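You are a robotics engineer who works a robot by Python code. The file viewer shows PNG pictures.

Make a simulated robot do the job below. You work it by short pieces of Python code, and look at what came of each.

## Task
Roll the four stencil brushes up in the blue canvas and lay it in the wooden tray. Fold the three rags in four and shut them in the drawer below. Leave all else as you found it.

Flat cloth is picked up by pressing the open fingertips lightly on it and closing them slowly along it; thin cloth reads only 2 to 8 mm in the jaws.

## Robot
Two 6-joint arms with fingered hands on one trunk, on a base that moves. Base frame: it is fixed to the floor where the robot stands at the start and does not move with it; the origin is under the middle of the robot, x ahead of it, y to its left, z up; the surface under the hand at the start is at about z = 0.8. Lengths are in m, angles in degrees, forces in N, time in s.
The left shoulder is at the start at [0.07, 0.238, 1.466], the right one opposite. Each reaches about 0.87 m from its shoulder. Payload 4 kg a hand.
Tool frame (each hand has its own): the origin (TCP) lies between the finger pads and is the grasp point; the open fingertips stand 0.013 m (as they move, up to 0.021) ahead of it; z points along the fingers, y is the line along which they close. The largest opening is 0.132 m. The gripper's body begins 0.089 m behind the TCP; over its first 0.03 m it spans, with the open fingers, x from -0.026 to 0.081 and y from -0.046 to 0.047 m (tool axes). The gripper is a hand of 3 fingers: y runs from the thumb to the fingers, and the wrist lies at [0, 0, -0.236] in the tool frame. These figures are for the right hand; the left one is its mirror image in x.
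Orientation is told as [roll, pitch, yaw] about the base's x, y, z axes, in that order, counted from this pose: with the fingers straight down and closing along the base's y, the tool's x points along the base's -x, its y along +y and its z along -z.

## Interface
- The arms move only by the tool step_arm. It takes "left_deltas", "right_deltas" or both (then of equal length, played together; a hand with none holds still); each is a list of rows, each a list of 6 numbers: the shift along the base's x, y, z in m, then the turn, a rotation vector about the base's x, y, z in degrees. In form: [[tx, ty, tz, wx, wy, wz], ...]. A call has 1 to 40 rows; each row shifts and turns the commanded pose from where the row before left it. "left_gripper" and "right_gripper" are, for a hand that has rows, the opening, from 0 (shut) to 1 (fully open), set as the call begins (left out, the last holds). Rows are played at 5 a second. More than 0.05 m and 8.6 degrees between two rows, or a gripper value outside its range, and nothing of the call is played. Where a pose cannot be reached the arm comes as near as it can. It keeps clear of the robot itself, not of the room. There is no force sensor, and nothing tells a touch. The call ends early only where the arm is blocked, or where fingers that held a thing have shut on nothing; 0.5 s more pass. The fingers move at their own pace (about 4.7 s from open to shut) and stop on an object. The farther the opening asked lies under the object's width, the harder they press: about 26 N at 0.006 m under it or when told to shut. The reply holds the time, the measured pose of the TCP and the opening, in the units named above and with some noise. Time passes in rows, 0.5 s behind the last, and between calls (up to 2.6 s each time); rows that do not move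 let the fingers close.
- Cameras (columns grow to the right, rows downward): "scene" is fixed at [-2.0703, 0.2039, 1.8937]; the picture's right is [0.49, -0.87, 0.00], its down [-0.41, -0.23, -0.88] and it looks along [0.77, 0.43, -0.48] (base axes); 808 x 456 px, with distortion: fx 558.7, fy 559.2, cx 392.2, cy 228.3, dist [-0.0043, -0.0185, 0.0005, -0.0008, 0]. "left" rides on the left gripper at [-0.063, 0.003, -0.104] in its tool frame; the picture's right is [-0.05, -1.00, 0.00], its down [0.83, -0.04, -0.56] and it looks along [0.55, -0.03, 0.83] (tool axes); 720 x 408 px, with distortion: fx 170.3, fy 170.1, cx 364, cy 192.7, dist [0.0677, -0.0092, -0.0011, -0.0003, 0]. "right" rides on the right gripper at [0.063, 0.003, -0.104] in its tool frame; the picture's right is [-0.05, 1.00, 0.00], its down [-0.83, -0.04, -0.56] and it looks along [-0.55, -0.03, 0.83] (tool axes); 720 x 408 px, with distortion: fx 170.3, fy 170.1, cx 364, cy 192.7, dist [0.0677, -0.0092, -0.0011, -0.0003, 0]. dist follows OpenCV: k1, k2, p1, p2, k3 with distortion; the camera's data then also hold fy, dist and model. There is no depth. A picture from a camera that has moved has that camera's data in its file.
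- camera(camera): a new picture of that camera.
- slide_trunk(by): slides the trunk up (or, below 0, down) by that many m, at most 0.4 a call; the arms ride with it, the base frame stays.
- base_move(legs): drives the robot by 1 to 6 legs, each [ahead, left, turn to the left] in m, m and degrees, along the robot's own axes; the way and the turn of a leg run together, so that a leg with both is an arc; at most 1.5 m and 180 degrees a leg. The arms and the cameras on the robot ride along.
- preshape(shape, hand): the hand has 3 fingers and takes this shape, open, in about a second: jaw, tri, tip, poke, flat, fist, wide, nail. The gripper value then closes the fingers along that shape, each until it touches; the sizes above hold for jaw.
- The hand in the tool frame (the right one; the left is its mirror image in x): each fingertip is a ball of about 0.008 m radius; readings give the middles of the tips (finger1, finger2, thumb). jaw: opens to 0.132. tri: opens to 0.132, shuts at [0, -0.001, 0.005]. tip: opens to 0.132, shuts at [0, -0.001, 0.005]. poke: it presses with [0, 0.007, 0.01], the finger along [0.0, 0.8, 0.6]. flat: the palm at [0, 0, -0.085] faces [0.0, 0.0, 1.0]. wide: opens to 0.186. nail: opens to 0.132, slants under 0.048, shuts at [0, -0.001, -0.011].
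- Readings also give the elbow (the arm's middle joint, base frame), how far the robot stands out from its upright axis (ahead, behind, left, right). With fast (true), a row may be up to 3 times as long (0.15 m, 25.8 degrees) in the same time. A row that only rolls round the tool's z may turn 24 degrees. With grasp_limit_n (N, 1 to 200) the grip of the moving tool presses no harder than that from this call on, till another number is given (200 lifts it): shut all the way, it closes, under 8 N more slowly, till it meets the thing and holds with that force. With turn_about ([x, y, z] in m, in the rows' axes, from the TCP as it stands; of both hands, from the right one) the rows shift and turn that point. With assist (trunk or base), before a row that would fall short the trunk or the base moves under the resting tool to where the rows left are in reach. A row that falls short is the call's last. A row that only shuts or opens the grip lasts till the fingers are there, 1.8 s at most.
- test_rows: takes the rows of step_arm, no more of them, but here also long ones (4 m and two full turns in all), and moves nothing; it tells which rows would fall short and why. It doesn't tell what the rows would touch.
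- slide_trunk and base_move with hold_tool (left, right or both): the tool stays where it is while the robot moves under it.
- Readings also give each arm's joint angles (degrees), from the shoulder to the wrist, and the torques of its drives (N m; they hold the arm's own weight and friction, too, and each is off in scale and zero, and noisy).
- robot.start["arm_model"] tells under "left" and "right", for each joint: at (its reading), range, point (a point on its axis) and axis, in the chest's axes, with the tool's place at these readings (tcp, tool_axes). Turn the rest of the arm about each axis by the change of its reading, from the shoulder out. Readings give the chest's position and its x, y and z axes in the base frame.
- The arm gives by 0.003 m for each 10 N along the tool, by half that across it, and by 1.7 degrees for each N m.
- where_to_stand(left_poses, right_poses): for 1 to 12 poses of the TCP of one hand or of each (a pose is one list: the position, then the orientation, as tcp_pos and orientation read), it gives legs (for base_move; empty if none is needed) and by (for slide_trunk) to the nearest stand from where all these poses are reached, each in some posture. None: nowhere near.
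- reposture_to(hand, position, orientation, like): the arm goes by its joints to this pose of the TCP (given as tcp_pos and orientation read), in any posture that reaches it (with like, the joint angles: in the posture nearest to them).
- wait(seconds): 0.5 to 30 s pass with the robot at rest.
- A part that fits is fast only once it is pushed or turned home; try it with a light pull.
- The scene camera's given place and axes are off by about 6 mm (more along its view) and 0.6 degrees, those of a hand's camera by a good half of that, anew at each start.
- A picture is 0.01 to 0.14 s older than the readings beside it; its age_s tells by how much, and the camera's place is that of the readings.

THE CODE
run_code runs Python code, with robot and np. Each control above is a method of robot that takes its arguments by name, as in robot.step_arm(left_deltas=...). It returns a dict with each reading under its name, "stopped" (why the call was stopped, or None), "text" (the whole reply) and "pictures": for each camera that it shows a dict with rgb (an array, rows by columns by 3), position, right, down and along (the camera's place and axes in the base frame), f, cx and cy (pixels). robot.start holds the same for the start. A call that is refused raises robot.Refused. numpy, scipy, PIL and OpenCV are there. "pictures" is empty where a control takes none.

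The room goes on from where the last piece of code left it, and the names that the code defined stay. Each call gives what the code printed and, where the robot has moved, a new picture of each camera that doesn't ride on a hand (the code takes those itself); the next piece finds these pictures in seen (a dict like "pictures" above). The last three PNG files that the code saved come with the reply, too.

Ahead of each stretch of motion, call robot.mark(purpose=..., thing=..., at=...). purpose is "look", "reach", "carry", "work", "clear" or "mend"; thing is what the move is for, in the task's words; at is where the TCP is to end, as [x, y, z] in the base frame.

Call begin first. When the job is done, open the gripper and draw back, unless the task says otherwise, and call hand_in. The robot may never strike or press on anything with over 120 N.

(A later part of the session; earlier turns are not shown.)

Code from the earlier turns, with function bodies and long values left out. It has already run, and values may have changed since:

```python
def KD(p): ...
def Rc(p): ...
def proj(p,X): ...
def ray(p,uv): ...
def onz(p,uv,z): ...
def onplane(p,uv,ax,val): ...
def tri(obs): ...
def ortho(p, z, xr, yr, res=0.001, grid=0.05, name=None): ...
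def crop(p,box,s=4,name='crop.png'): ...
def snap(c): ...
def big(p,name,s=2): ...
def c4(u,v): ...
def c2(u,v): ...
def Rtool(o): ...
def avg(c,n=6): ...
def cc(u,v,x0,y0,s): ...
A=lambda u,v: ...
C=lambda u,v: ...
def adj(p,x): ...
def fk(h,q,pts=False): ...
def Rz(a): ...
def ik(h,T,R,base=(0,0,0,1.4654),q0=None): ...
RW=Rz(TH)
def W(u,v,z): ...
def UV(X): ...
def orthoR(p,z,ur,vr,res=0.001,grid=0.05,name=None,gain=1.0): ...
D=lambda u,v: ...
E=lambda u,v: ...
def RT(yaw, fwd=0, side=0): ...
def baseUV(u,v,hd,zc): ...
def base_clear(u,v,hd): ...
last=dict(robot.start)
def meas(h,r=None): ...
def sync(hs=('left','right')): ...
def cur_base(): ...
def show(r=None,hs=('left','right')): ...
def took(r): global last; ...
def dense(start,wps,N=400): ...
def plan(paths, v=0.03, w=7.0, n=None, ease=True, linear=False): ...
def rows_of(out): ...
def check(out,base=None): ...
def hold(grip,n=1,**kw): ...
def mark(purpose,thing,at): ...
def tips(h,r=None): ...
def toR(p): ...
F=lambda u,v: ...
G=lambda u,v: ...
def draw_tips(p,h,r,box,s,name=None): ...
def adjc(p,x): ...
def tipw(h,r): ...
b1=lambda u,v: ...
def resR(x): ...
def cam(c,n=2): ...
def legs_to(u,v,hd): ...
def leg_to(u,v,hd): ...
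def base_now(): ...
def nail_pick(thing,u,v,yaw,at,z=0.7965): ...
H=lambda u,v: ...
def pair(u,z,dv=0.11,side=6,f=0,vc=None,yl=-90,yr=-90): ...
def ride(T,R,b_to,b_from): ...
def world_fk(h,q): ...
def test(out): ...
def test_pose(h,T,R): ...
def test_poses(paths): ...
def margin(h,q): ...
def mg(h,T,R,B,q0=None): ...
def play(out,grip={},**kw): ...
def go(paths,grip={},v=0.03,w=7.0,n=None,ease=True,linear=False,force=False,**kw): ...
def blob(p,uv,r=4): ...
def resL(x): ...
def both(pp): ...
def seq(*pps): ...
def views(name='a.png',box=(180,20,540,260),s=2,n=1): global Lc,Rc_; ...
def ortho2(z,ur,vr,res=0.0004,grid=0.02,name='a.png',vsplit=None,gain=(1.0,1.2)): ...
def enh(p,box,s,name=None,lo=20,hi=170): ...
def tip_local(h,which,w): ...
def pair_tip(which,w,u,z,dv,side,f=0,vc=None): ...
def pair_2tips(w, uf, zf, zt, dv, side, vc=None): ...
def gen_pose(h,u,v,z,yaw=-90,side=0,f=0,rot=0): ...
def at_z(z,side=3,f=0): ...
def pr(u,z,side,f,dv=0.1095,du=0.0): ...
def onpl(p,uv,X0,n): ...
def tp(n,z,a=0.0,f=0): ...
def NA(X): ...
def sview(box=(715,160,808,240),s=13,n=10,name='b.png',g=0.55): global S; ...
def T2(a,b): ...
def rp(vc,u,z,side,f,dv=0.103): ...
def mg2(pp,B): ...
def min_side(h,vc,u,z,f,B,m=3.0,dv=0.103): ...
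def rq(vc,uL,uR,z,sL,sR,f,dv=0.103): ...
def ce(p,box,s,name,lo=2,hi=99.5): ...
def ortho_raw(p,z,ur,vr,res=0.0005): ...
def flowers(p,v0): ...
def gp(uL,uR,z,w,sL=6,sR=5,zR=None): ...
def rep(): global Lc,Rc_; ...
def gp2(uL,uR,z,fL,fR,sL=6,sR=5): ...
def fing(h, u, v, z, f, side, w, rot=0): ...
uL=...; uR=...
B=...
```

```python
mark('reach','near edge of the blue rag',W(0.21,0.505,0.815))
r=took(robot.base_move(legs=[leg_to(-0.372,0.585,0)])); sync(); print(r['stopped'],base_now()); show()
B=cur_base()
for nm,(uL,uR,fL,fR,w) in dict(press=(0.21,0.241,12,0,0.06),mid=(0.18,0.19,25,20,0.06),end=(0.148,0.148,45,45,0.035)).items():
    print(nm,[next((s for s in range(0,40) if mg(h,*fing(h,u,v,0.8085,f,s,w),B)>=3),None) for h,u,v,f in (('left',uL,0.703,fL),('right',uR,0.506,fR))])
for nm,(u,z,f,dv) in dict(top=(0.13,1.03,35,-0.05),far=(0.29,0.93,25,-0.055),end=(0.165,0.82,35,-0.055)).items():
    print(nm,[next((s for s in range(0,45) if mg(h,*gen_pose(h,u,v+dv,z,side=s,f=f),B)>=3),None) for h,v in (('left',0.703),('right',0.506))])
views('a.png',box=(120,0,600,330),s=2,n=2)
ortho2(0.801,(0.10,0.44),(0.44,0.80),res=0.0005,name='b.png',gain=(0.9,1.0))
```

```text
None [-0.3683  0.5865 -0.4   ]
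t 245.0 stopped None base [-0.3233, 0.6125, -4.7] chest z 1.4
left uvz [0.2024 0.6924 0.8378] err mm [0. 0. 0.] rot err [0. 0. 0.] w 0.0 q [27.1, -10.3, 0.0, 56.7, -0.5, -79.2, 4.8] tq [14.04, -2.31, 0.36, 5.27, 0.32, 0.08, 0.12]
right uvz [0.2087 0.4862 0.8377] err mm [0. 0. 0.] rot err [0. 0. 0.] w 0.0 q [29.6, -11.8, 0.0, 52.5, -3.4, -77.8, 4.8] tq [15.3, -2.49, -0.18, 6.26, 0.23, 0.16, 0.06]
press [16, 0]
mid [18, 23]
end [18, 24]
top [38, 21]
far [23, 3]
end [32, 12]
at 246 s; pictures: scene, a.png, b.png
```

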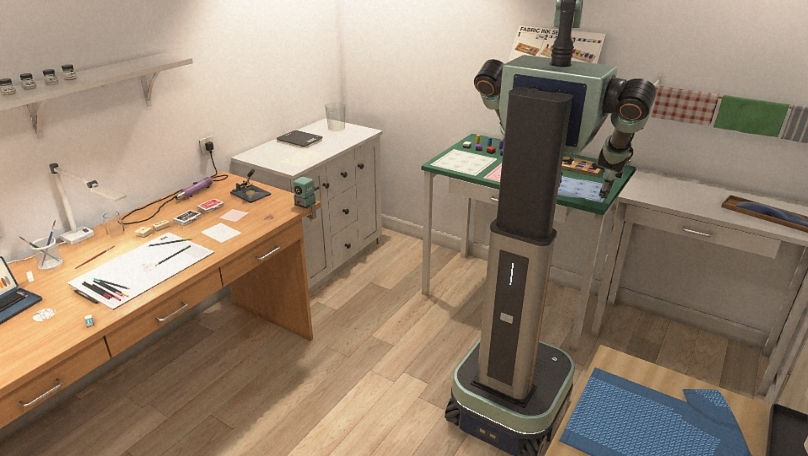

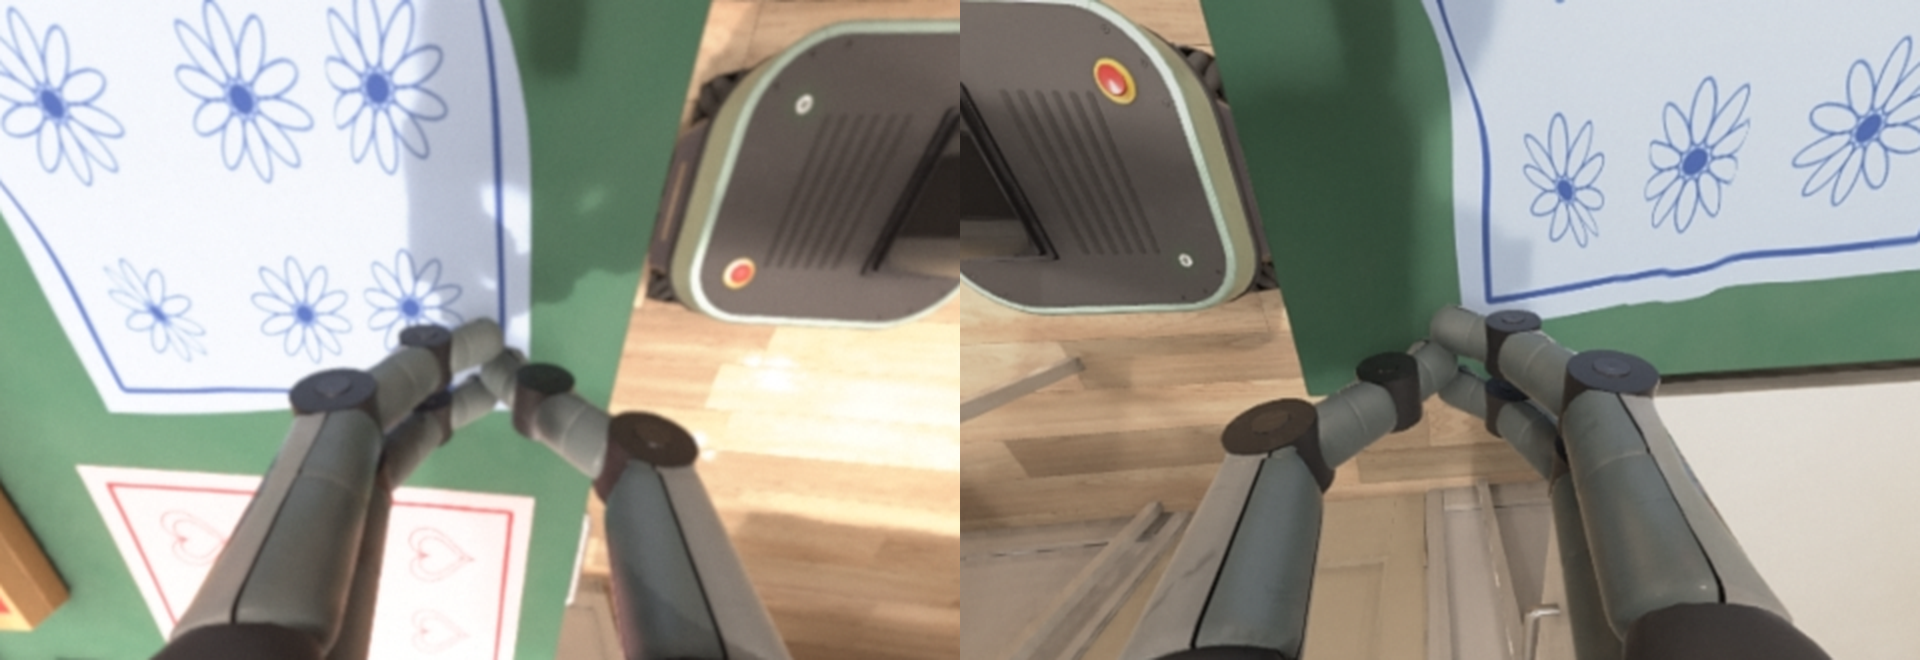

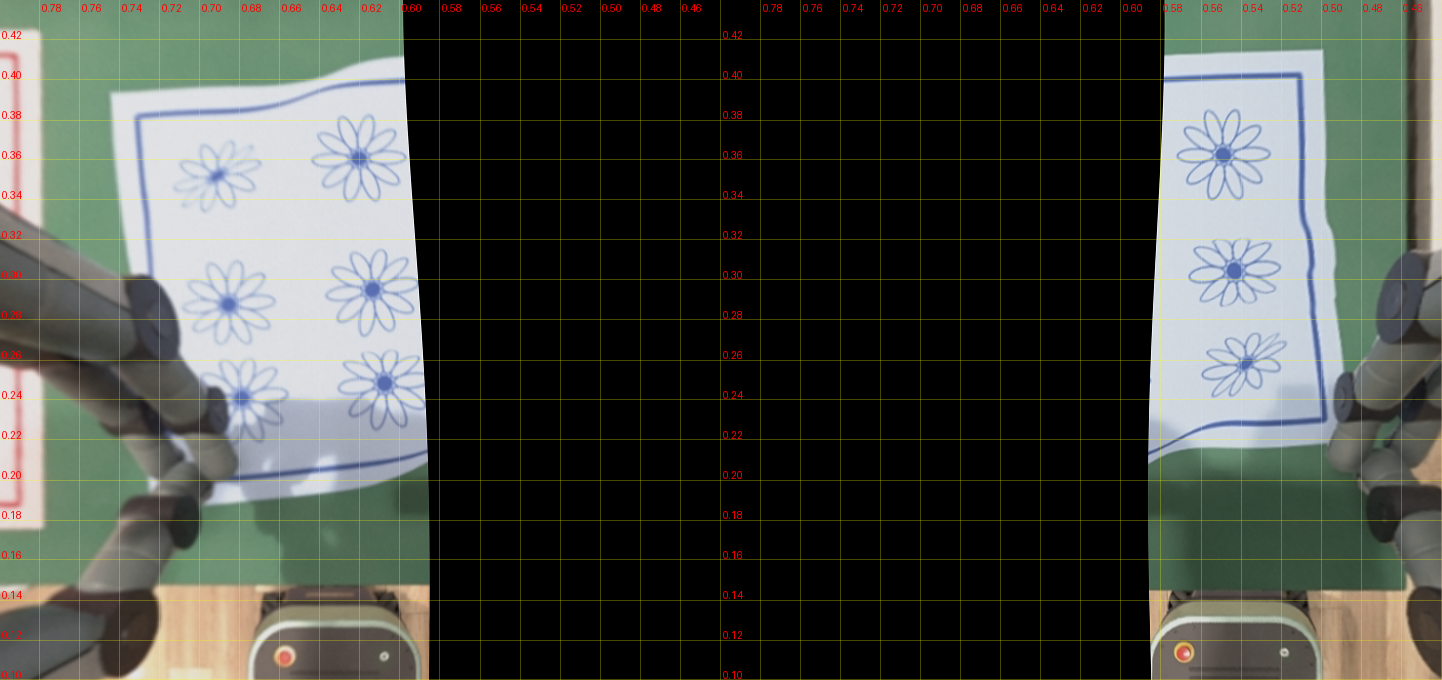

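```python
w0=0.075; vl,vr=0.702,0.508
def FP(l,r,z,w): return {'left':fing('left',l[0],vl,z,l[1],l[2],w),'right':fing('right',r[0],vr,z,r[1],r[2],w)}
go(seq(FP((0.215,12,17),(0.246,0,8),0.826,w0)),grip={'left':w0,'right':w0},n=13)
go(seq(FP((0.215,12,17),(0.246,0,6),0.8082,w0)),v=0.008)
print(tips('left')); print(tips('right'))
mark('work','blue rag',FP((0.151,35,20),(0.149,35,25),0.8082,w0)['right'][0])
go(seq(FP((0.203,15,18),(0.227,0,11),0.8082,w0),FP((0.188,21,19),(0.203,11,19),0.8082,w0),FP((0.170,28,19),(0.176,23,23),0.8082,w0),FP((0.151,35,20),(0.149,35,25),0.8082,w0)),v=0.008,w=4)
print(tips('left')); print(tips('right'))
views('a.png',box=(200,40,520,250),s=3,n=2)
ortho2(0.801,(0.08,0.42),(0.44,0.80),res=0.0005,name='b.png',gain=(0.9,1.0))
```

```text
check left rows 13 min margin 1.3 worst err 0.0001 q end [ 14.  -6.   0.  72.  11. -74.  -3.]
check right rows 13 min margin 3.9 worst err 0.0000 q end [ 34. -13.   0.  43.  -3. -77.   8.]
t 251.6 stopped None base [-0.323, 0.6125, -4.7] chest z 1.3999
left uvz [0.1682 0.7038 0.8249] err mm [-0.6  0.3  0.3] rot err [-0.1 -0.1  0.3] w 0.0739 q [13.0, -6.6, 0.0, 73.3, 10.8, -74.3, -2.4] tq [10.9, -1.77, 0.35, 5.69, 0.34, 0.1, 0.09]
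right uvz [0.2011 0.5084 0.8332] err mm [0.6 1.1 0.6] rot err [ 0.1 -0.1  0.1] w 0.0759 q [32.9, -13.2, 0.0, 45.9, -3.1, -78.3, 7.3] tq [14.8, -3.74, -0.17, 6.38, 0.07, -0.07, 0.04]
check left rows 5 min margin 3.4 worst err 0.0001 q end [ 14.  -6.   0.  68.  12. -70.  -3.]
check right rows 5 min margin 3.9 worst err 0.0001 q end [ 37. -13.   0.  35.  -5. -72.   9.]
t 253.2 stopped None base [-0.323, 0.6125, -4.7] chest z 1.4
left uvz [0.1684 0.7035 0.808 ] err mm [-0.3  0.   1.2] rot err [ 0.  -0.2  0.3] w 0.0739 q [13.8, -6.3, 0.0, 69.2, 11.2, -70.8, -3.0] tq [10.17, -2.41, 0.35, 5.02, 0.34, 0.07, 0.1]
right uvz [0.2005 0.5087 0.8154] err mm [0.  1.2 1. ] rot err [ 0.1 -0.3  0.1] w 0.0756 q [35.1, -13.5, 0.0, 38.8, -5.2, -73.4, 8.9] tq [13.91, -4.22, -0.19, 5.61, 0.21, 0.08, 0.02]
[[0.2131 0.6911 0.8161]
 [0.2145 0.7131 0.8092]
 [0.1241 0.7024 0.7945]]
[[0.2464 0.5219 0.8113]
 [0.2446 0.4973 0.8102]
 [0.1534 0.5095 0.8115]]
check left rows 15 min margin 3.6 worst err 0.0001 q end [ -9.  -6.   0.  84.  23. -44. -21.]
check right rows 15 min margin 0.7 worst err 0.0000 q end [ -8.  -9.   0.  81.  27. -44. -27.]
SHORT ['stopped in row 7 (right hand): the arm was blocked; the commanded pose is now the measured one']
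t 255.0 stopped stopped in row 7 (right hand): the arm was blocked; the commanded pose is now the measured one base [-0.323, 0.6125, -4.7] chest z 1.3999
left uvz [0.149  0.7042 0.804 ] err mm [0. 0. 0.] rot err [0. 0. 0.] w 0.0736 q [6.0, -6.0, 0.0, 76.9, 13.9, -65.3, -7.0] tq [8.61, -1.44, 0.34, 5.18, 0.25, 0.24, 0.1]
right uvz [0.1689 0.5077 0.8134] err mm [0. 0. 0.] rot err [0. 0. 0.] w 0.0759 q [20.1, -11.5, 0.0, 61.4, 3.9, -75.4, 1.6] tq [11.79, -3.42, -0.09, 6.12, 0.22, 0.07, 0.04]
[[0.1924 0.6916 0.8172]
 [0.1931 0.7137 0.8104]
 [0.1064 0.7032 0.7858]]
[[0.2148 0.5214 0.8155]
 [0.2134 0.4973 0.8105]
 [0.1224 0.5091 0.8054]]
at 255 s; pictures: scene, a.png, b.png
```

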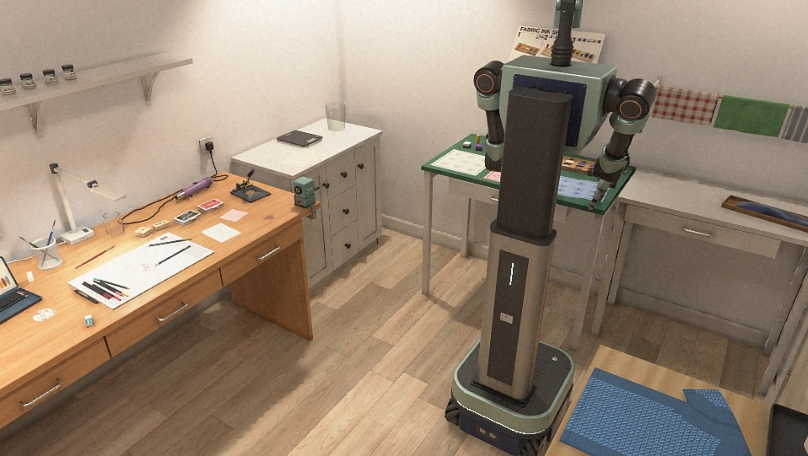

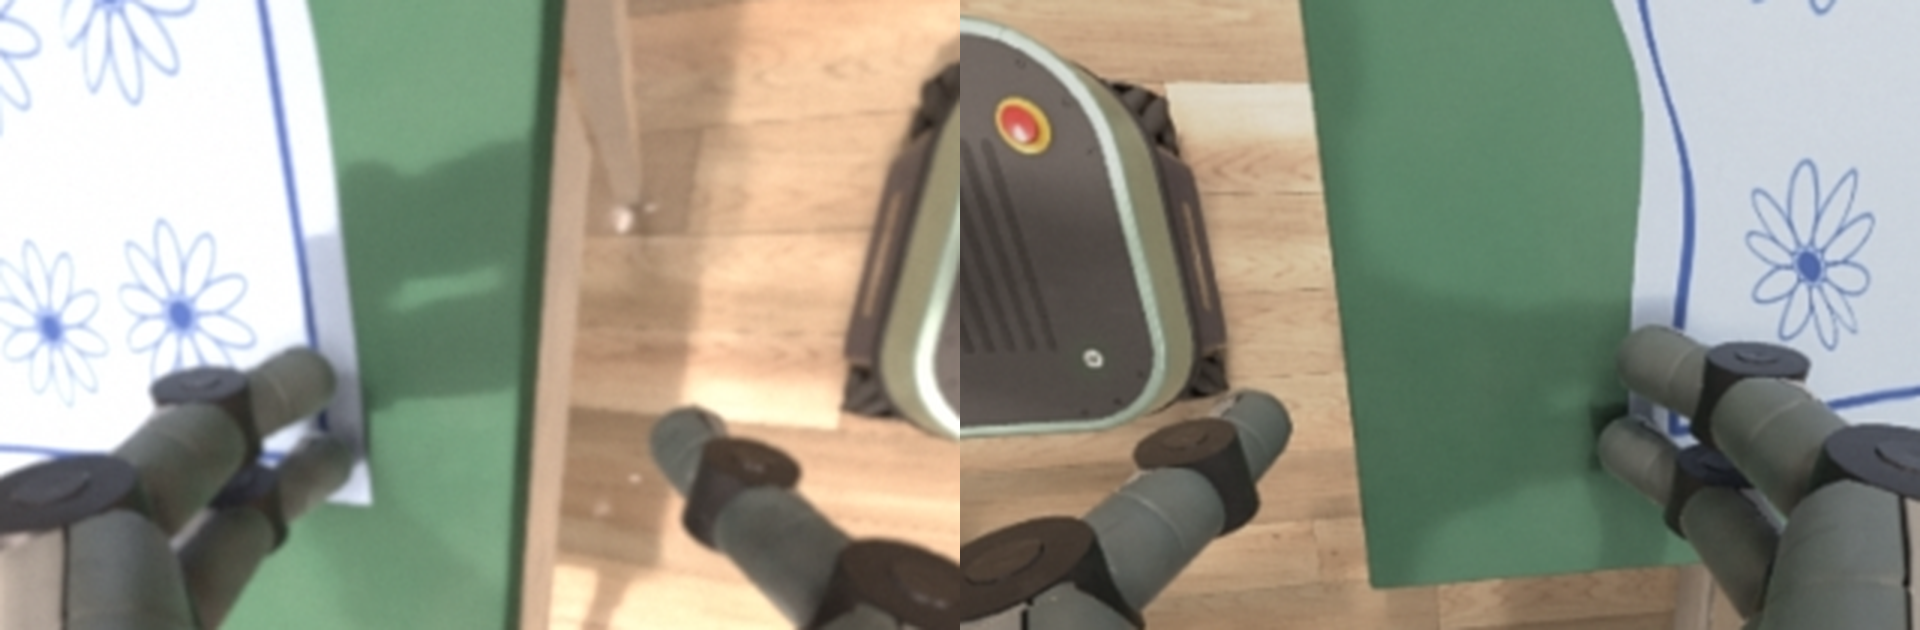

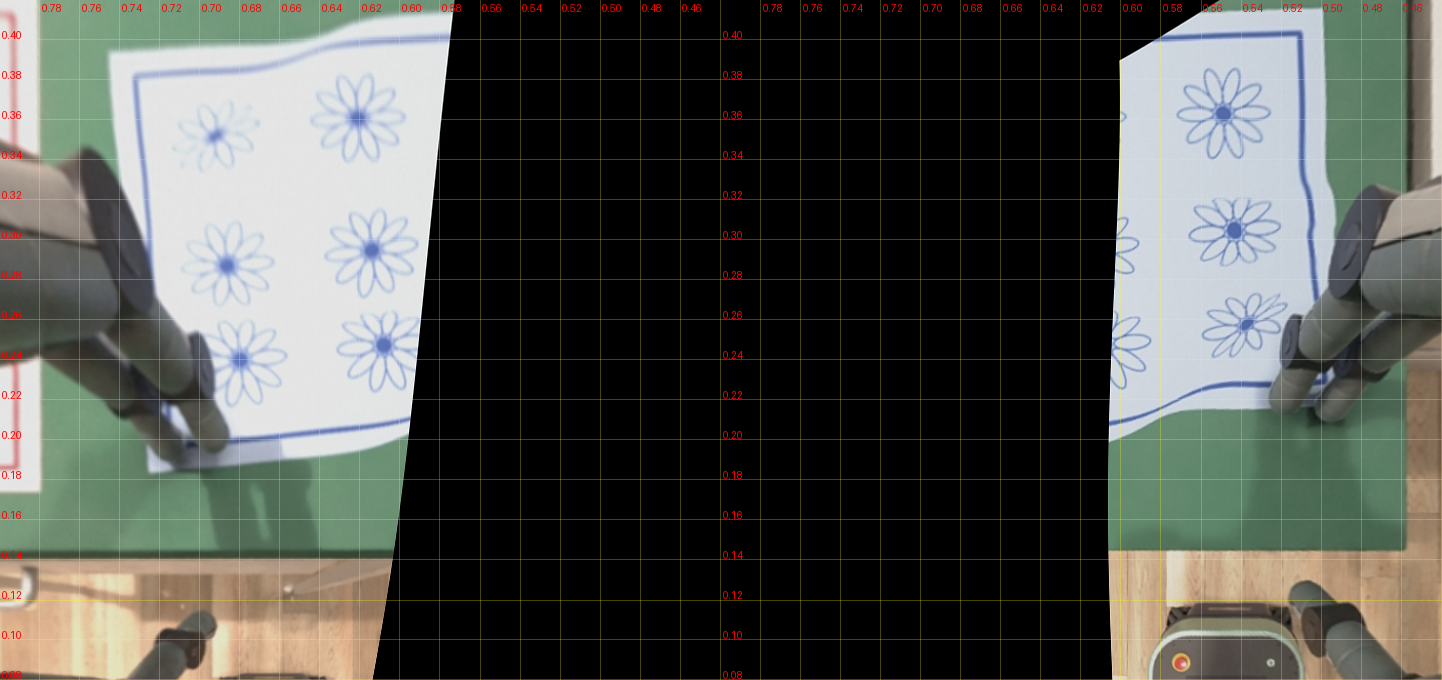

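```python
def check(out,base=None):
    base=base or cur_base(); mmin=99
    for h,ps in out.items():
        q=np.array(last[h+'_joint angles'],float); mm=99; worst=0; ms=[]
        for p,R in ps:
            q,e=ik(h,p,R,base,q); ms.append(margin(h,q)); worst=max(worst,e)
        mm=min(ms); print('check',h,'rows',len(ps),'min margin %.1f at %d'%(mm,np.argmin(ms)),'worst err %.4f'%worst,'q end',np.round(q))
        m0=margin(h,np.array(last[h+'_joint angles'],float))
        if mm<min(2.0,m0-0.1): mmin=min(mmin,mm)
    if mmin<99: raise RuntimeError('margin too small')
vl,vr=0.694,0.508
mark('mend','near edge of the blue rag',FP((0.213,14,22),(0.244,2,18),0.8062,w0)['right'][0])
go(seq(FP((0.200,17,22),(0.222,5,20),0.820,w0),FP((0.213,14,22),(0.244,2,18),0.817,w0),FP((0.213,14,22),(0.244,2,18),0.8062,w0)),v=0.009)
print(tips('left')); print(tips('right'))
mark('work','blue rag',FP((0.151,35,23),(0.149,35,27),0.8062,w0)['right'][0])
go(seq(FP((0.203,15,22),(0.228,2,22),0.8062,w0),FP((0.193,17,22),(0.210,8,24),0.8062,w0)),v=0.006,w=3)
print(tips('left')); print(tips('right'))
views('a.png',box=(200,40,520,250),s=3,n=2)
ortho2(0.801,(0.08,0.42),(0.44,0.80),res=0.0005,name='b.png',gain=(0.9,1.0))
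```

```text
check left rows 8 min margin 3.9 at 0 worst err 0.0001 q end [ 13.  -4.   0.  67.  19. -68.  -7.]
check right rows 8 min margin 0.8 at 0 worst err 0.0001 q end [ 32.  -9.   0.  42.  11. -72.   1.]
t 257.1 stopped None base [-0.3231, 0.6125, -4.6] chest z 1.4002
left uvz [0.167  0.6954 0.8065] err mm [ 0.4 -0.5  2.4] rot err [-0.1 -0.7  0.2] w 0.0742 q [12.6, -4.8, 0.0, 68.8, 18.6, -67.7, -7.0] tq [8.33, -1.25, 0.38, 4.02, -0.03, 0.1, 0.17]
right uvz [0.1989 0.5066 0.8162] err mm [0.6 0.2 3.1] rot err [ 0.3 -0.4  0.1] w 0.075 q [31.0, -8.7, 0.0, 45.0, 11.2, -72.9, 0.5] tq [13.02, -1.0, -0.17, 4.25, -0.12, 0.1, 0.08]
[[0.211  0.6828 0.8176]
 [0.2138 0.7048 0.8091]
 [0.1233 0.6941 0.7912]]
[[0.2448 0.5205 0.8167]
 [0.2432 0.4967 0.8103]
 [0.1519 0.5082 0.8109]]
check left rows 8 min margin 4.6 at 7 worst err 0.0001 q end [  7.  -5.   0.  74.  19. -66.  -9.]
check right rows 8 min margin 4.3 at 6 worst err 0.0000 q end [ 18.  -7.   0.  62.  18. -72.  -5.]
t 259.2 stopped None base [-0.323, 0.6125, -4.7] chest z 1.4
left uvz [0.1499 0.6956 0.8039] err mm [ 3.  -0.3  2.3] rot err [ 0.1 -0.6  0.1] w 0.0742 q [7.0, -5.2, 0.0, 75.0, 18.4, -65.6, -8.5] tq [4.93, -1.36, 0.33, 3.13, 0.07, -0.87, 0.23]
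right uvz [0.1667 0.5057 0.8118] err mm [ 3.  -0.2  2.6] rot err [ 0.1 -0.5  0.1] w 0.0764 q [17.6, -7.3, 0.0, 63.1, 17.8, -72.6, -4.7] tq [8.21, -1.61, -0.15, 4.29, 0.1, -0.8, 0.11]
[[0.1932 0.683  0.8172]
 [0.1964 0.7049 0.8089]
 [0.107  0.6944 0.7864]]
[[0.212  0.5196 0.8185]
 [0.2132 0.4973 0.81  ]
 [0.1205 0.5076 0.8017]]
at 259 s; pictures: scene, a.png, b.png
```

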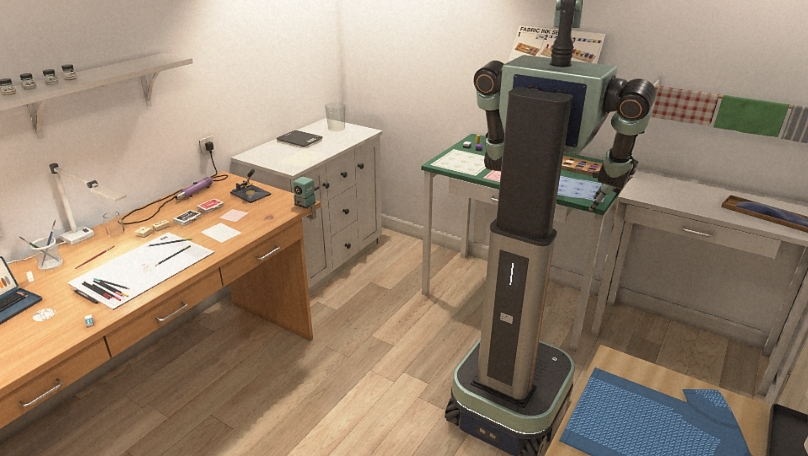

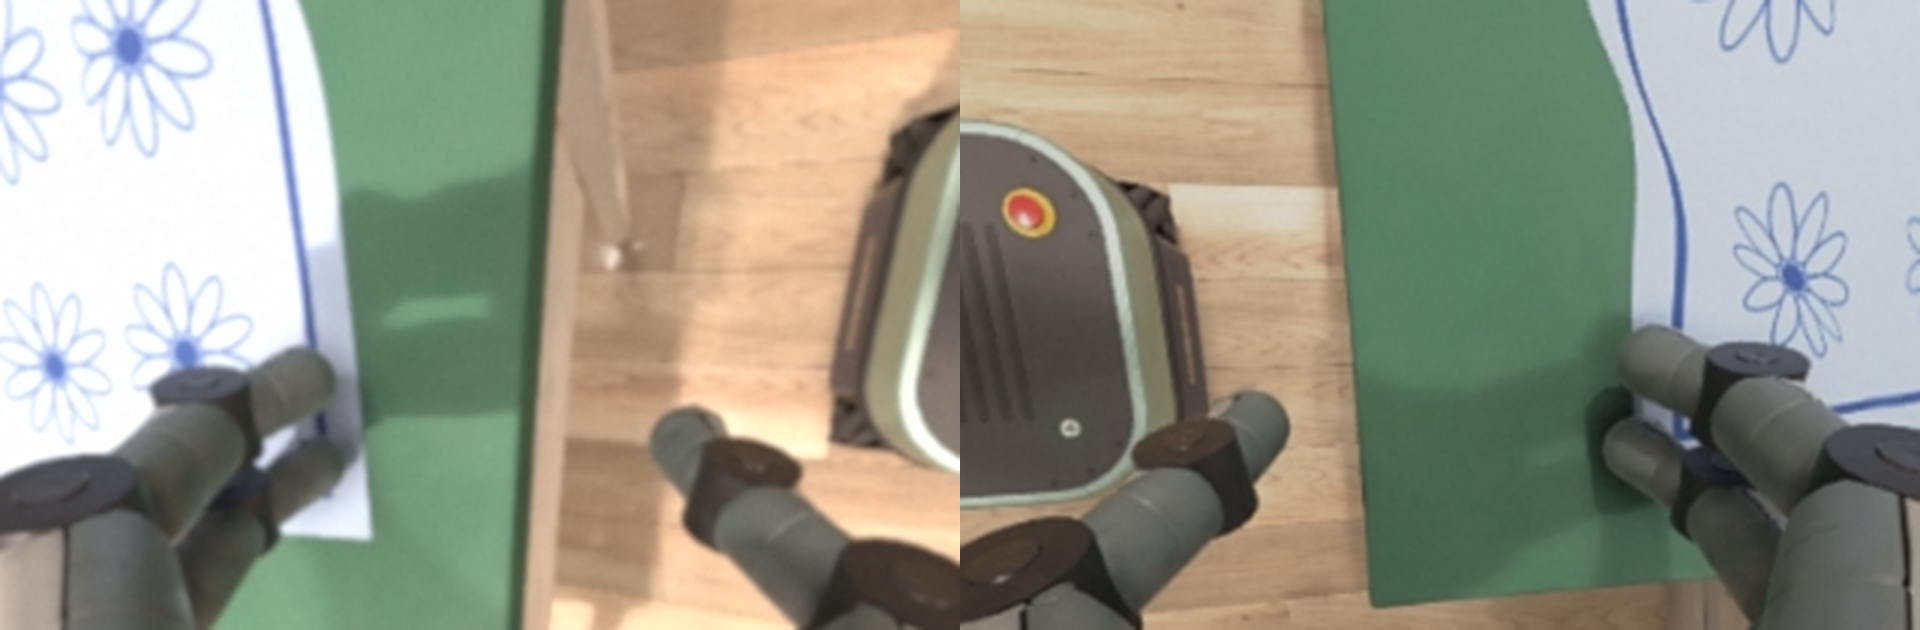

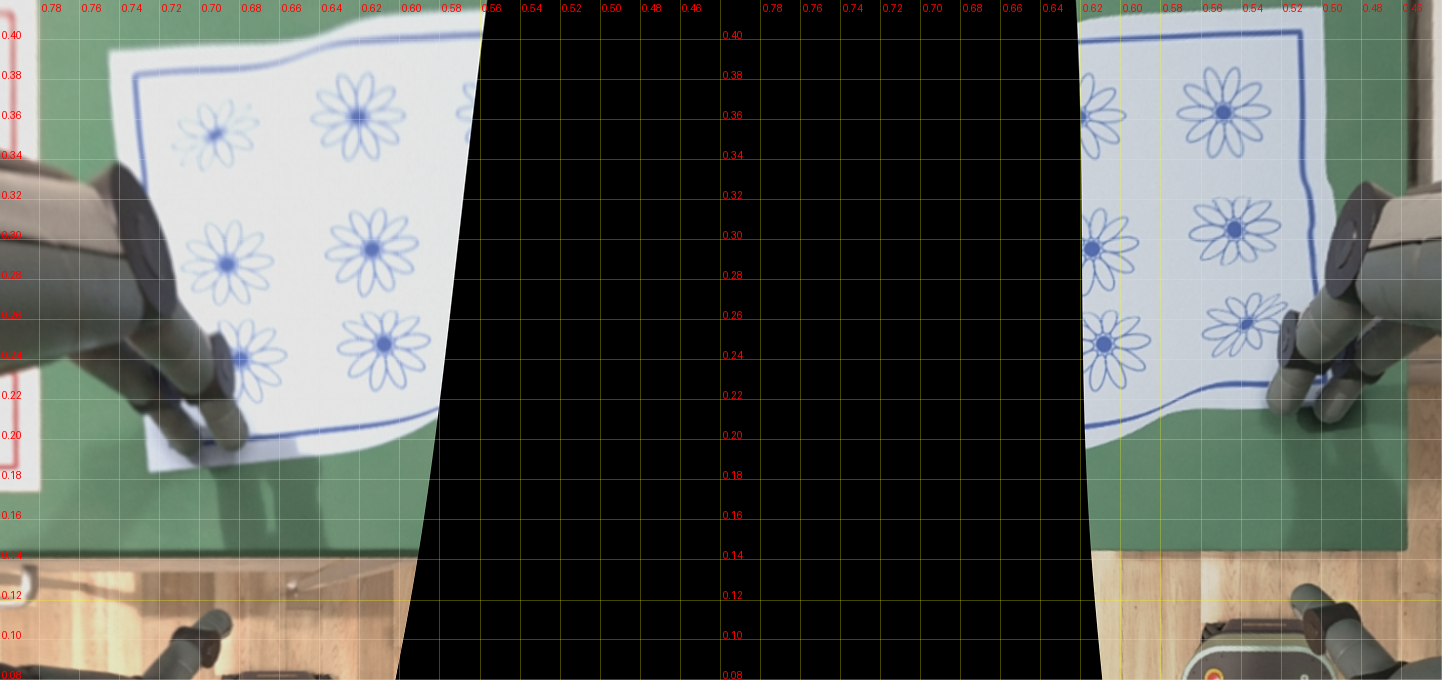

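```python
vl,vr=0.700,0.510
wl,wr=0.088,0.115
def FQ(l,r,z,zr=None): return {'left':fing('left',l[0],vl,z,l[1],l[2],wl),'right':fing('right',r[0],vr,zr or z,r[1],r[2],wr)}
mark('mend','near edge of the blue rag',FQ((0.208,40,22),(0.238,35,26),0.808)['right'][0])
go(seq(FP((0.190,18,22),(0.205,10,25),0.822,w0),FQ((0.195,32,22),(0.205,22,26),0.826),FQ((0.208,40,22),(0.238,35,26),0.818)),grip={'left':wl,'right':wr},v=0.012,w=4)
print(tips('left')); print(tips('right'))
go(seq(FQ((0.208,40,22),(0.238,35,26),0.8082)),v=0.004)
print(tips('left')); print(tips('right'))
mark('work','blue rag',FQ((0.151,40,23),(0.149,40,27),0.808)['right'][0])
go(seq(FQ((0.199,40,22),(0.229,35,26),0.8082)),v=0.0016,ease=False)
print(tips('left')); print(tips('right'))
views('a.png',box=(200,40,520,250),s=3,n=2)
ortho2(0.801,(0.08,0.42),(0.44,0.80),res=0.0005,name='b.png',gain=(0.9,1.0))
```

```text
check left rows 11 min margin 4.8 at 0 worst err 0.0000 q end [ -1.  -4.   0.  74.  31. -38. -28.]
check right rows 11 min margin 3.7 at 4 worst err 0.0000 q end [  6.  -7.   0.  66.  30. -43. -27.]
t 262.6 stopped None base [-0.323, 0.6125, -4.7] chest z 1.3999
left uvz [0.1621 0.7016 0.7902] err mm [-0.1 -0.2 -1.4] rot err [ 0.   0.1 -0.1] w 0.0876 q [-1.3, -4.4, 0.0, 74.3, 30.9, -38.2, -28.1] tq [7.07, -1.15, 0.36, 5.64, 0.4, 0.3, 0.1]
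right uvz [0.1801 0.5081 0.7882] err mm [ 1.4  0.3 -0.2] rot err [-0.1  0.3  0.3] w 0.1159 q [6.1, -6.8, 0.0, 66.3, 30.1, -43.3, -26.9] tq [8.99, -2.57, -0.18, 6.58, 0.31, 0.38, 0.08]
[[0.202  0.6886 0.8239]
 [0.2079 0.7109 0.8166]
 [0.1238 0.7003 0.7525]]
[[0.2341 0.522  0.8269]
 [0.2396 0.5004 0.8169]
 [0.1272 0.5102 0.7473]]
check left rows 5 min margin 5.4 at 0 worst err 0.0001 q end [ -0.  -4.   0.  71.  33. -36. -30.]
check right rows 5 min margin 4.7 at 0 worst err 0.0001 q end [  7.  -7.   0.  63.  32. -41. -29.]
t 264.1 stopped None base [-0.323, 0.6125, -4.7] chest z 1.4
left uvz [0.1618 0.7016 0.7808] err mm [-0.4 -0.3 -1. ] rot err [ 0.1 -0.1 -0. ] w 0.0879 q [-0.5, -4.3, 0.0, 71.5, 32.5, -36.3, -30.0] tq [6.67, -1.73, 0.3, 4.43, 0.34, 0.16, 0.09]
right uvz [0.1799 0.5082 0.7782] err mm [ 1.2  0.4 -0.4] rot err [ 0.1 -0.1  0.3] w 0.1159 q [6.9, -6.5, 0.0, 63.0, 32.5, -40.9, -29.4] tq [9.59, -1.48, -0.19, 6.29, 0.42, 0.3, 0.02]
[[0.2016 0.6886 0.8146]
 [0.2082 0.7107 0.8072]
 [0.1236 0.7002 0.7429]]
[[0.2336 0.522  0.8173]
 [0.2402 0.5003 0.8077]
 [0.1273 0.5104 0.7369]]
check left rows 6 min margin 5.5 at 5 worst err 0.0000 q end [ -2.  -4.   0.  73.  33. -37. -30.]
check right rows 6 min margin 4.7 at 5 worst err 0.0000 q end [  5.  -7.   0.  65.  31. -41. -29.]
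t 265.8 stopped None base [-0.323, 0.6125, -4.7] chest z 1.4
left uvz [0.1544 0.7012 0.7812] err mm [ 1.1 -0.6 -0.6] rot err [ 0.1 -0.1 -0.1] w 0.0885 q [-2.0, -4.4, 0.0, 73.2, 32.3, -36.5, -30.0] tq [4.48, -1.27, 0.31, 3.6, 0.18, -0.32, 0.15]
right uvz [0.171  0.5083 0.7782] err mm [ 1.2  0.4 -0.4] rot err [ 0.2 -0.   0.2] w 0.1159 q [5.1, -6.7, 0.0, 65.3, 32.1, -41.4, -29.1] tq [9.51, -1.5, -0.1, 6.08, 0.41, 0.3, 0.0]
[[0.1941 0.6882 0.815 ]
 [0.2008 0.7103 0.8076]
 [0.1162 0.6999 0.7433]]
[[0.2248 0.5219 0.8173]
 [0.2313 0.5002 0.8075]
 [0.1183 0.5105 0.737 ]]
at 266 s; pictures: scene, a.png, b.png
```

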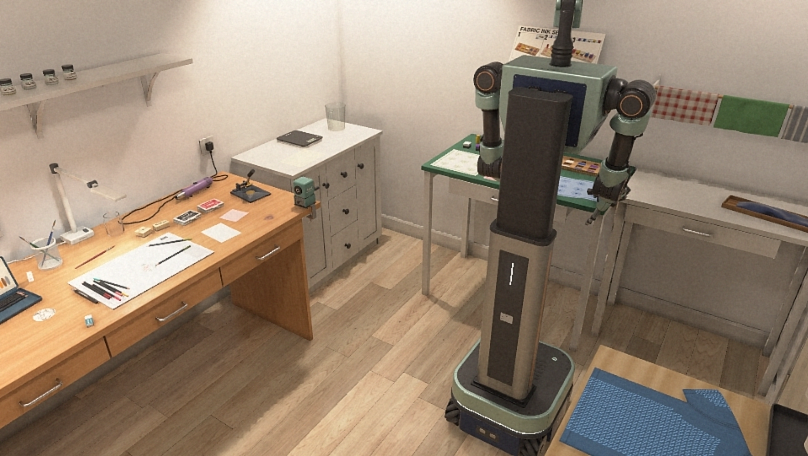

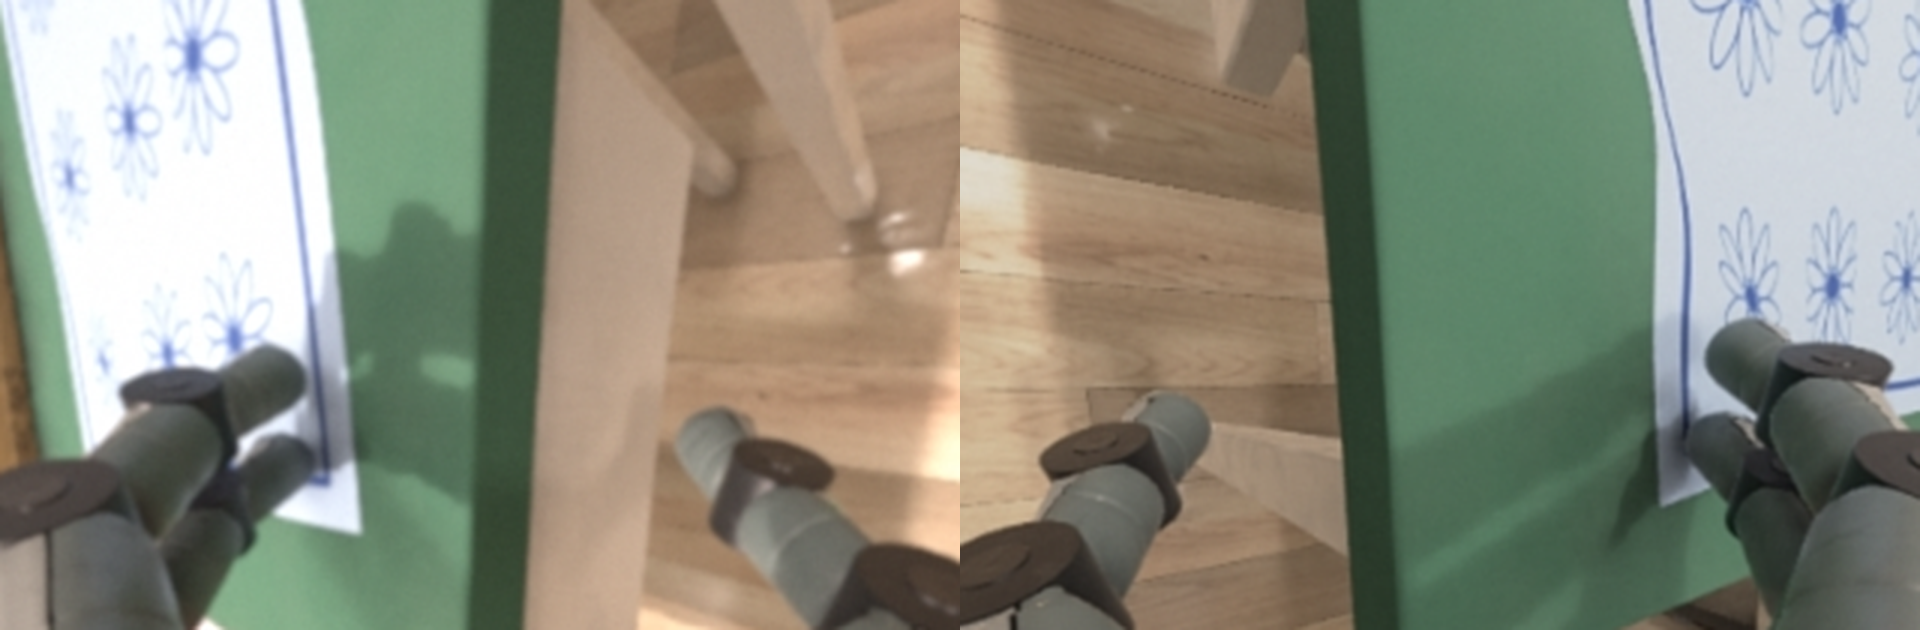

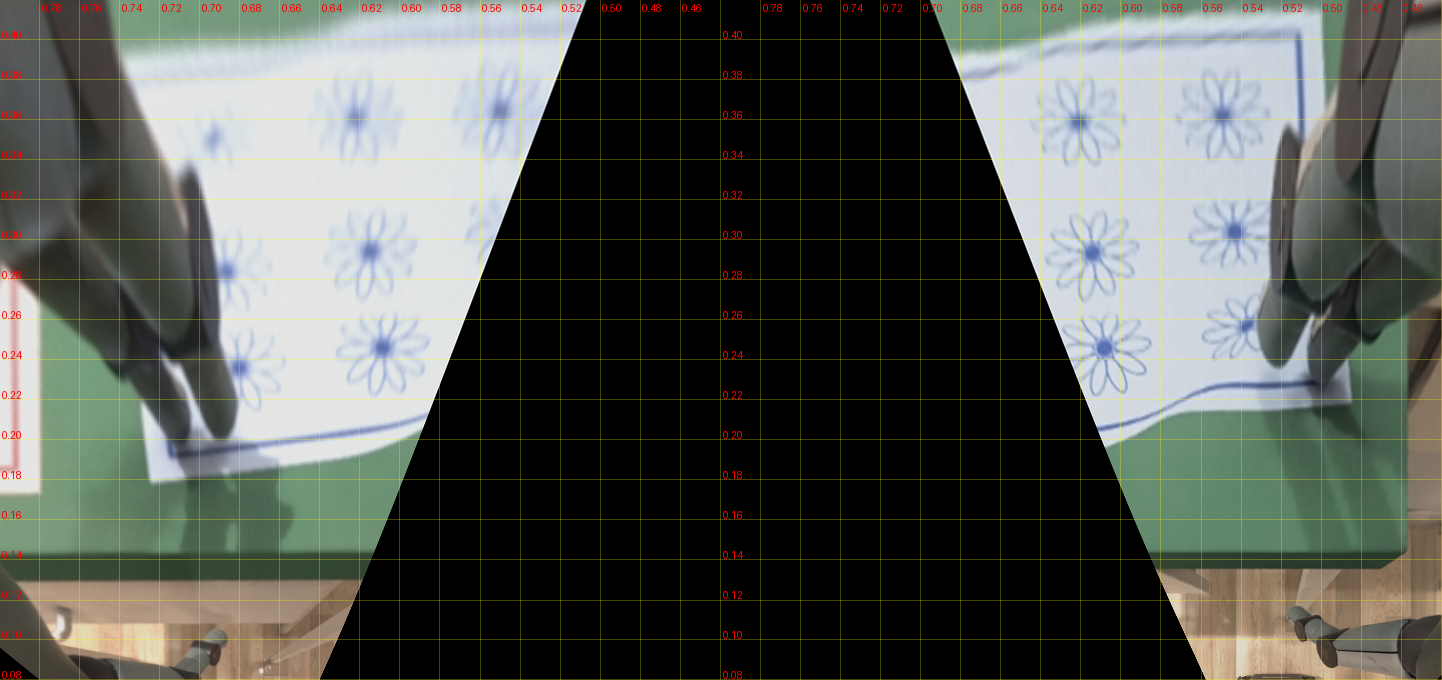

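```python
go({'right':[fing('right',0.241,vr,0.8095,36,26,wr),fing('right',0.241,vr,0.8060,36,26,wr)]},v=0.005)
print(tips('right'))
go(seq(FQ((0.187,40,22),(0.213,37,26),0.8080,0.8060),FQ((0.175,40,23),(0.185,39,27),0.8080,0.8060)),v=0.003,ease=False)
print(tips('left')); print(tips('right'))
views('a.png',box=(200,40,520,250),s=3,n=2)
ortho2(0.801,(0.08,0.42),(0.44,0.80),res=0.0005,name='b.png',gain=(0.9,1.0))
```

```text
check right rows 6 min margin 4.8 at 0 worst err 0.0001 q end [  8.  -7.   0.  61.  33. -39. -31.]
t 267.4 stopped None base [-0.323, 0.6125, -4.7] chest z 1.4
right uvz [0.1828 0.5081 0.7759] err mm [0.5 0.3 0.5] rot err [0.  0.1 0.2] w 0.1159 q [7.4, -6.5, 0.0, 61.7, 33.4, -39.5, -30.7] tq [9.6, -2.38, -0.24, 5.55, 0.3, 0.19, 0.05]
[[0.236  0.5218 0.8158]
 [0.2432 0.4992 0.8075]
 [0.1308 0.5103 0.7338]]
check left rows 19 min margin 5.4 at 8 worst err 0.0000 q end [ -6.  -4.   0.  77.  35. -37. -32.]
check right rows 19 min margin 4.6 at 9 worst err 0.0000 q end [ -3.  -7.   0.  71.  38. -38. -37.]
t 271.6 stopped None base [-0.323, 0.6125, -4.7] chest z 1.4
left uvz [0.1307 0.7013 0.782 ] err mm [ 1.5 -0.7  0.3] rot err [ 0.2 -0.1  0.1] w 0.0882 q [-6.1, -4.2, 0.0, 77.3, 33.9, -37.2, -31.3] tq [1.92, -0.63, 0.35, 2.78, 0.08, -0.66, 0.2]
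right uvz [0.1292 0.5076 0.7735] err mm [ 1.3 -0.1  1. ] rot err [-0.1 -0.3  0.1] w 0.1154 q [-3.6, -6.7, 0.0, 71.9, 38.4, -37.5, -37.3] tq [3.52, -1.34, -0.19, 4.72, 0.09, -0.45, 0.14]
[[0.1703 0.6883 0.816 ]
 [0.1761 0.7105 0.8089]
 [0.0925 0.6998 0.7441]]
[[0.1798 0.5212 0.8166]
 [0.1868 0.4991 0.8079]
 [0.0797 0.5099 0.7285]]
at 272 s; pictures: scene, a.png, b.png
```

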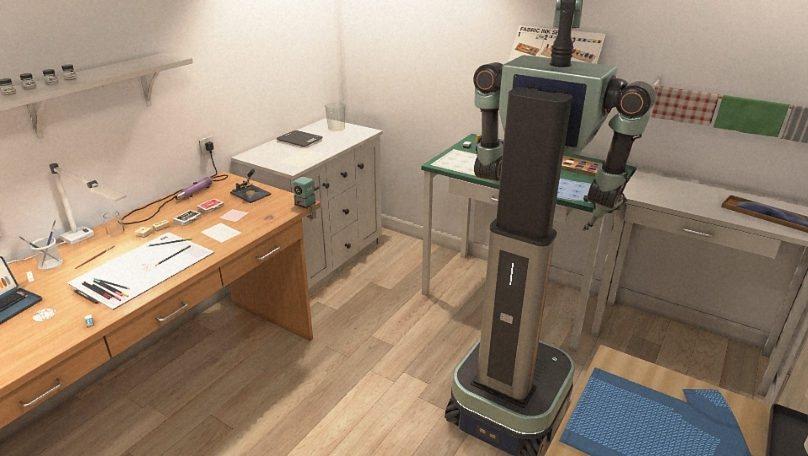

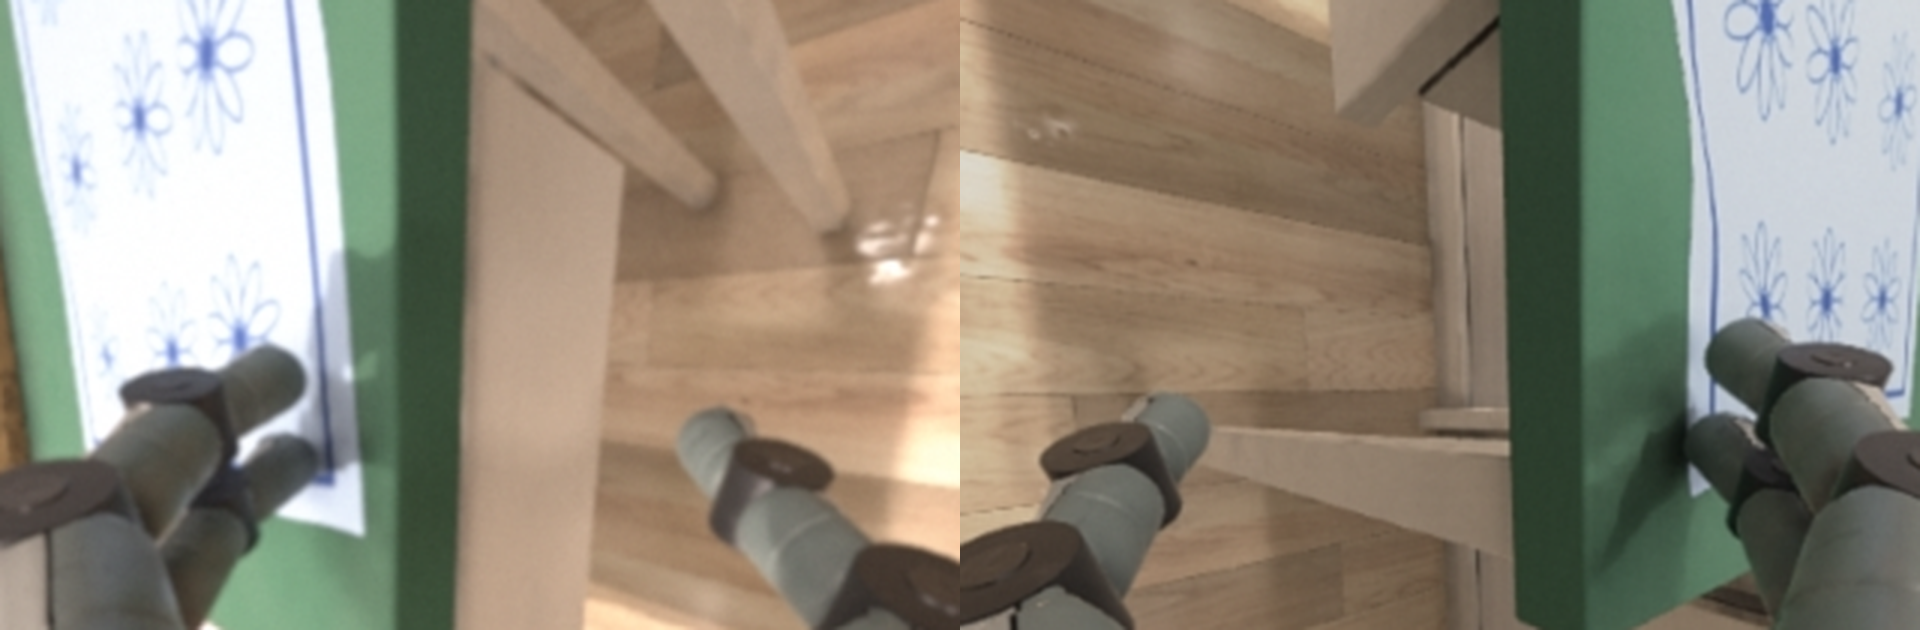

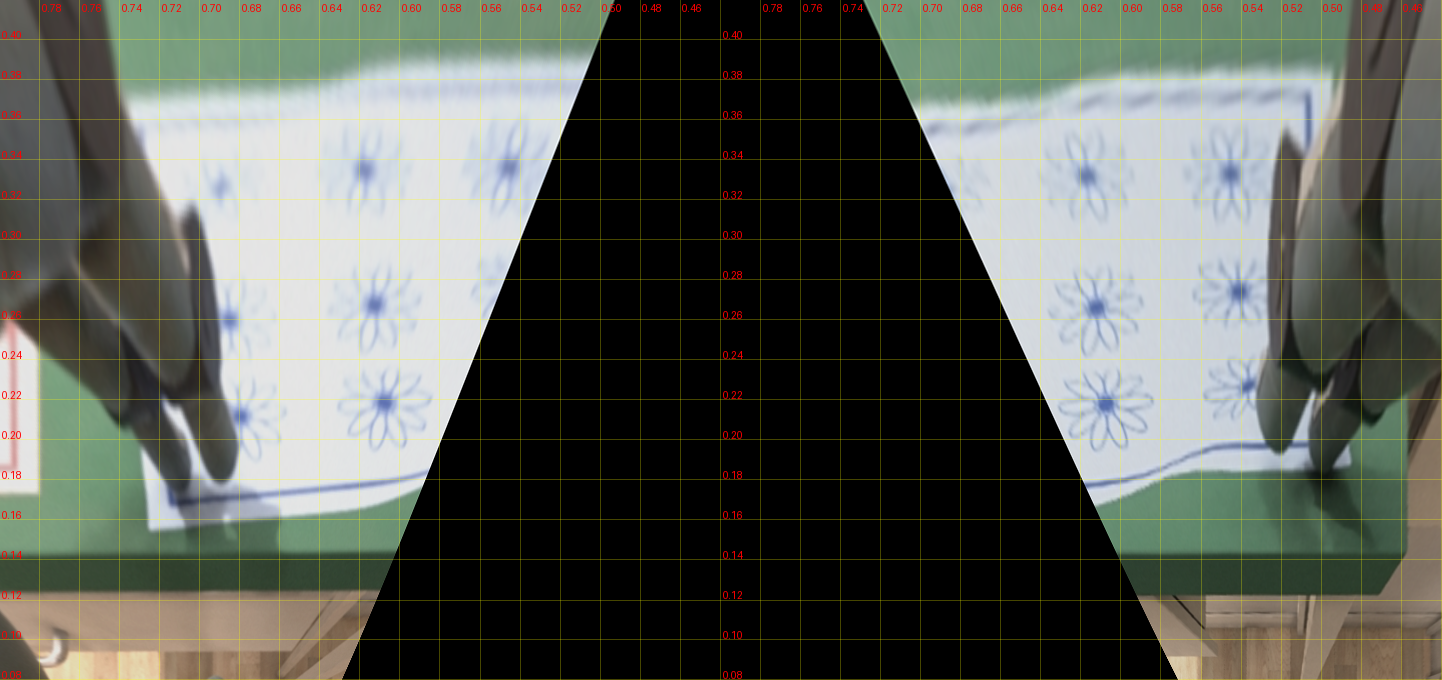

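```python
vr=0.5125
mark('mend','near edge of the blue rag',fing('right',0.213,vr,0.805,42,27,wr)[0])
go({'right':[fing('right',0.190,0.511,0.814,40,27,wr),fing('right',0.210,vr,0.814,42,27,wr),fing('right',0.213,vr,0.8052,42,27,wr)]},v=0.007)
print(tips('right'))
mark('work','blue rag',fing('right',0.149,vr,0.805,42,27,wr)[0])
go({'right':[fing('right',0.195,vr,0.8052,42,27,wr)]},v=0.003,ease=False)
print(tips('right'))
views('a.png',box=(200,40,520,250),s=3,n=2)
ortho2(0.801,(0.08,0.42),(0.44,0.80),res=0.0005,name='b.png',gain=(0.9,1.0))
```

```text
check right rows 8 min margin 4.6 at 2 worst err 0.0001 q end [  2.  -7.   0.  63.  43. -33. -43.]
t 273.7 stopped None base [-0.323, 0.6125, -4.7] chest z 1.4
right uvz [0.1576 0.5101 0.7695] err mm [-0.1 -0.2  0.8] rot err [ 0.  -0.1  0. ] w 0.1145 q [1.4, -6.5, 0.0, 64.2, 43.6, -33.3, -43.3] tq [7.92, -1.09, -0.15, 5.28, 0.25, 0.32, 0.07]
[[0.2061 0.5236 0.815 ]
 [0.2136 0.5006 0.8075]
 [0.1116 0.5124 0.7217]]
check right rows 6 min margin 4.8 at 5 worst err 0.0000 q end [ -2.  -7.   0.  67.  43. -34. -43.]
t 275.4 stopped None base [-0.323, 0.6125, -4.7] chest z 1.4
right uvz [0.1402 0.5102 0.77  ] err mm [ 0.5 -0.1  1.3] rot err [ 0.  -0.1  0. ] w 0.1159 q [-2.0, -6.7, 0.0, 68.1, 42.9, -33.9, -42.9] tq [4.07, -1.05, -0.25, 4.56, 0.15, -0.37, 0.08]
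[[0.1887 0.5237 0.8155]
 [0.1962 0.5007 0.808 ]
 [0.0933 0.5119 0.7234]]
at 275 s; pictures: scene, a.png, b.png
```

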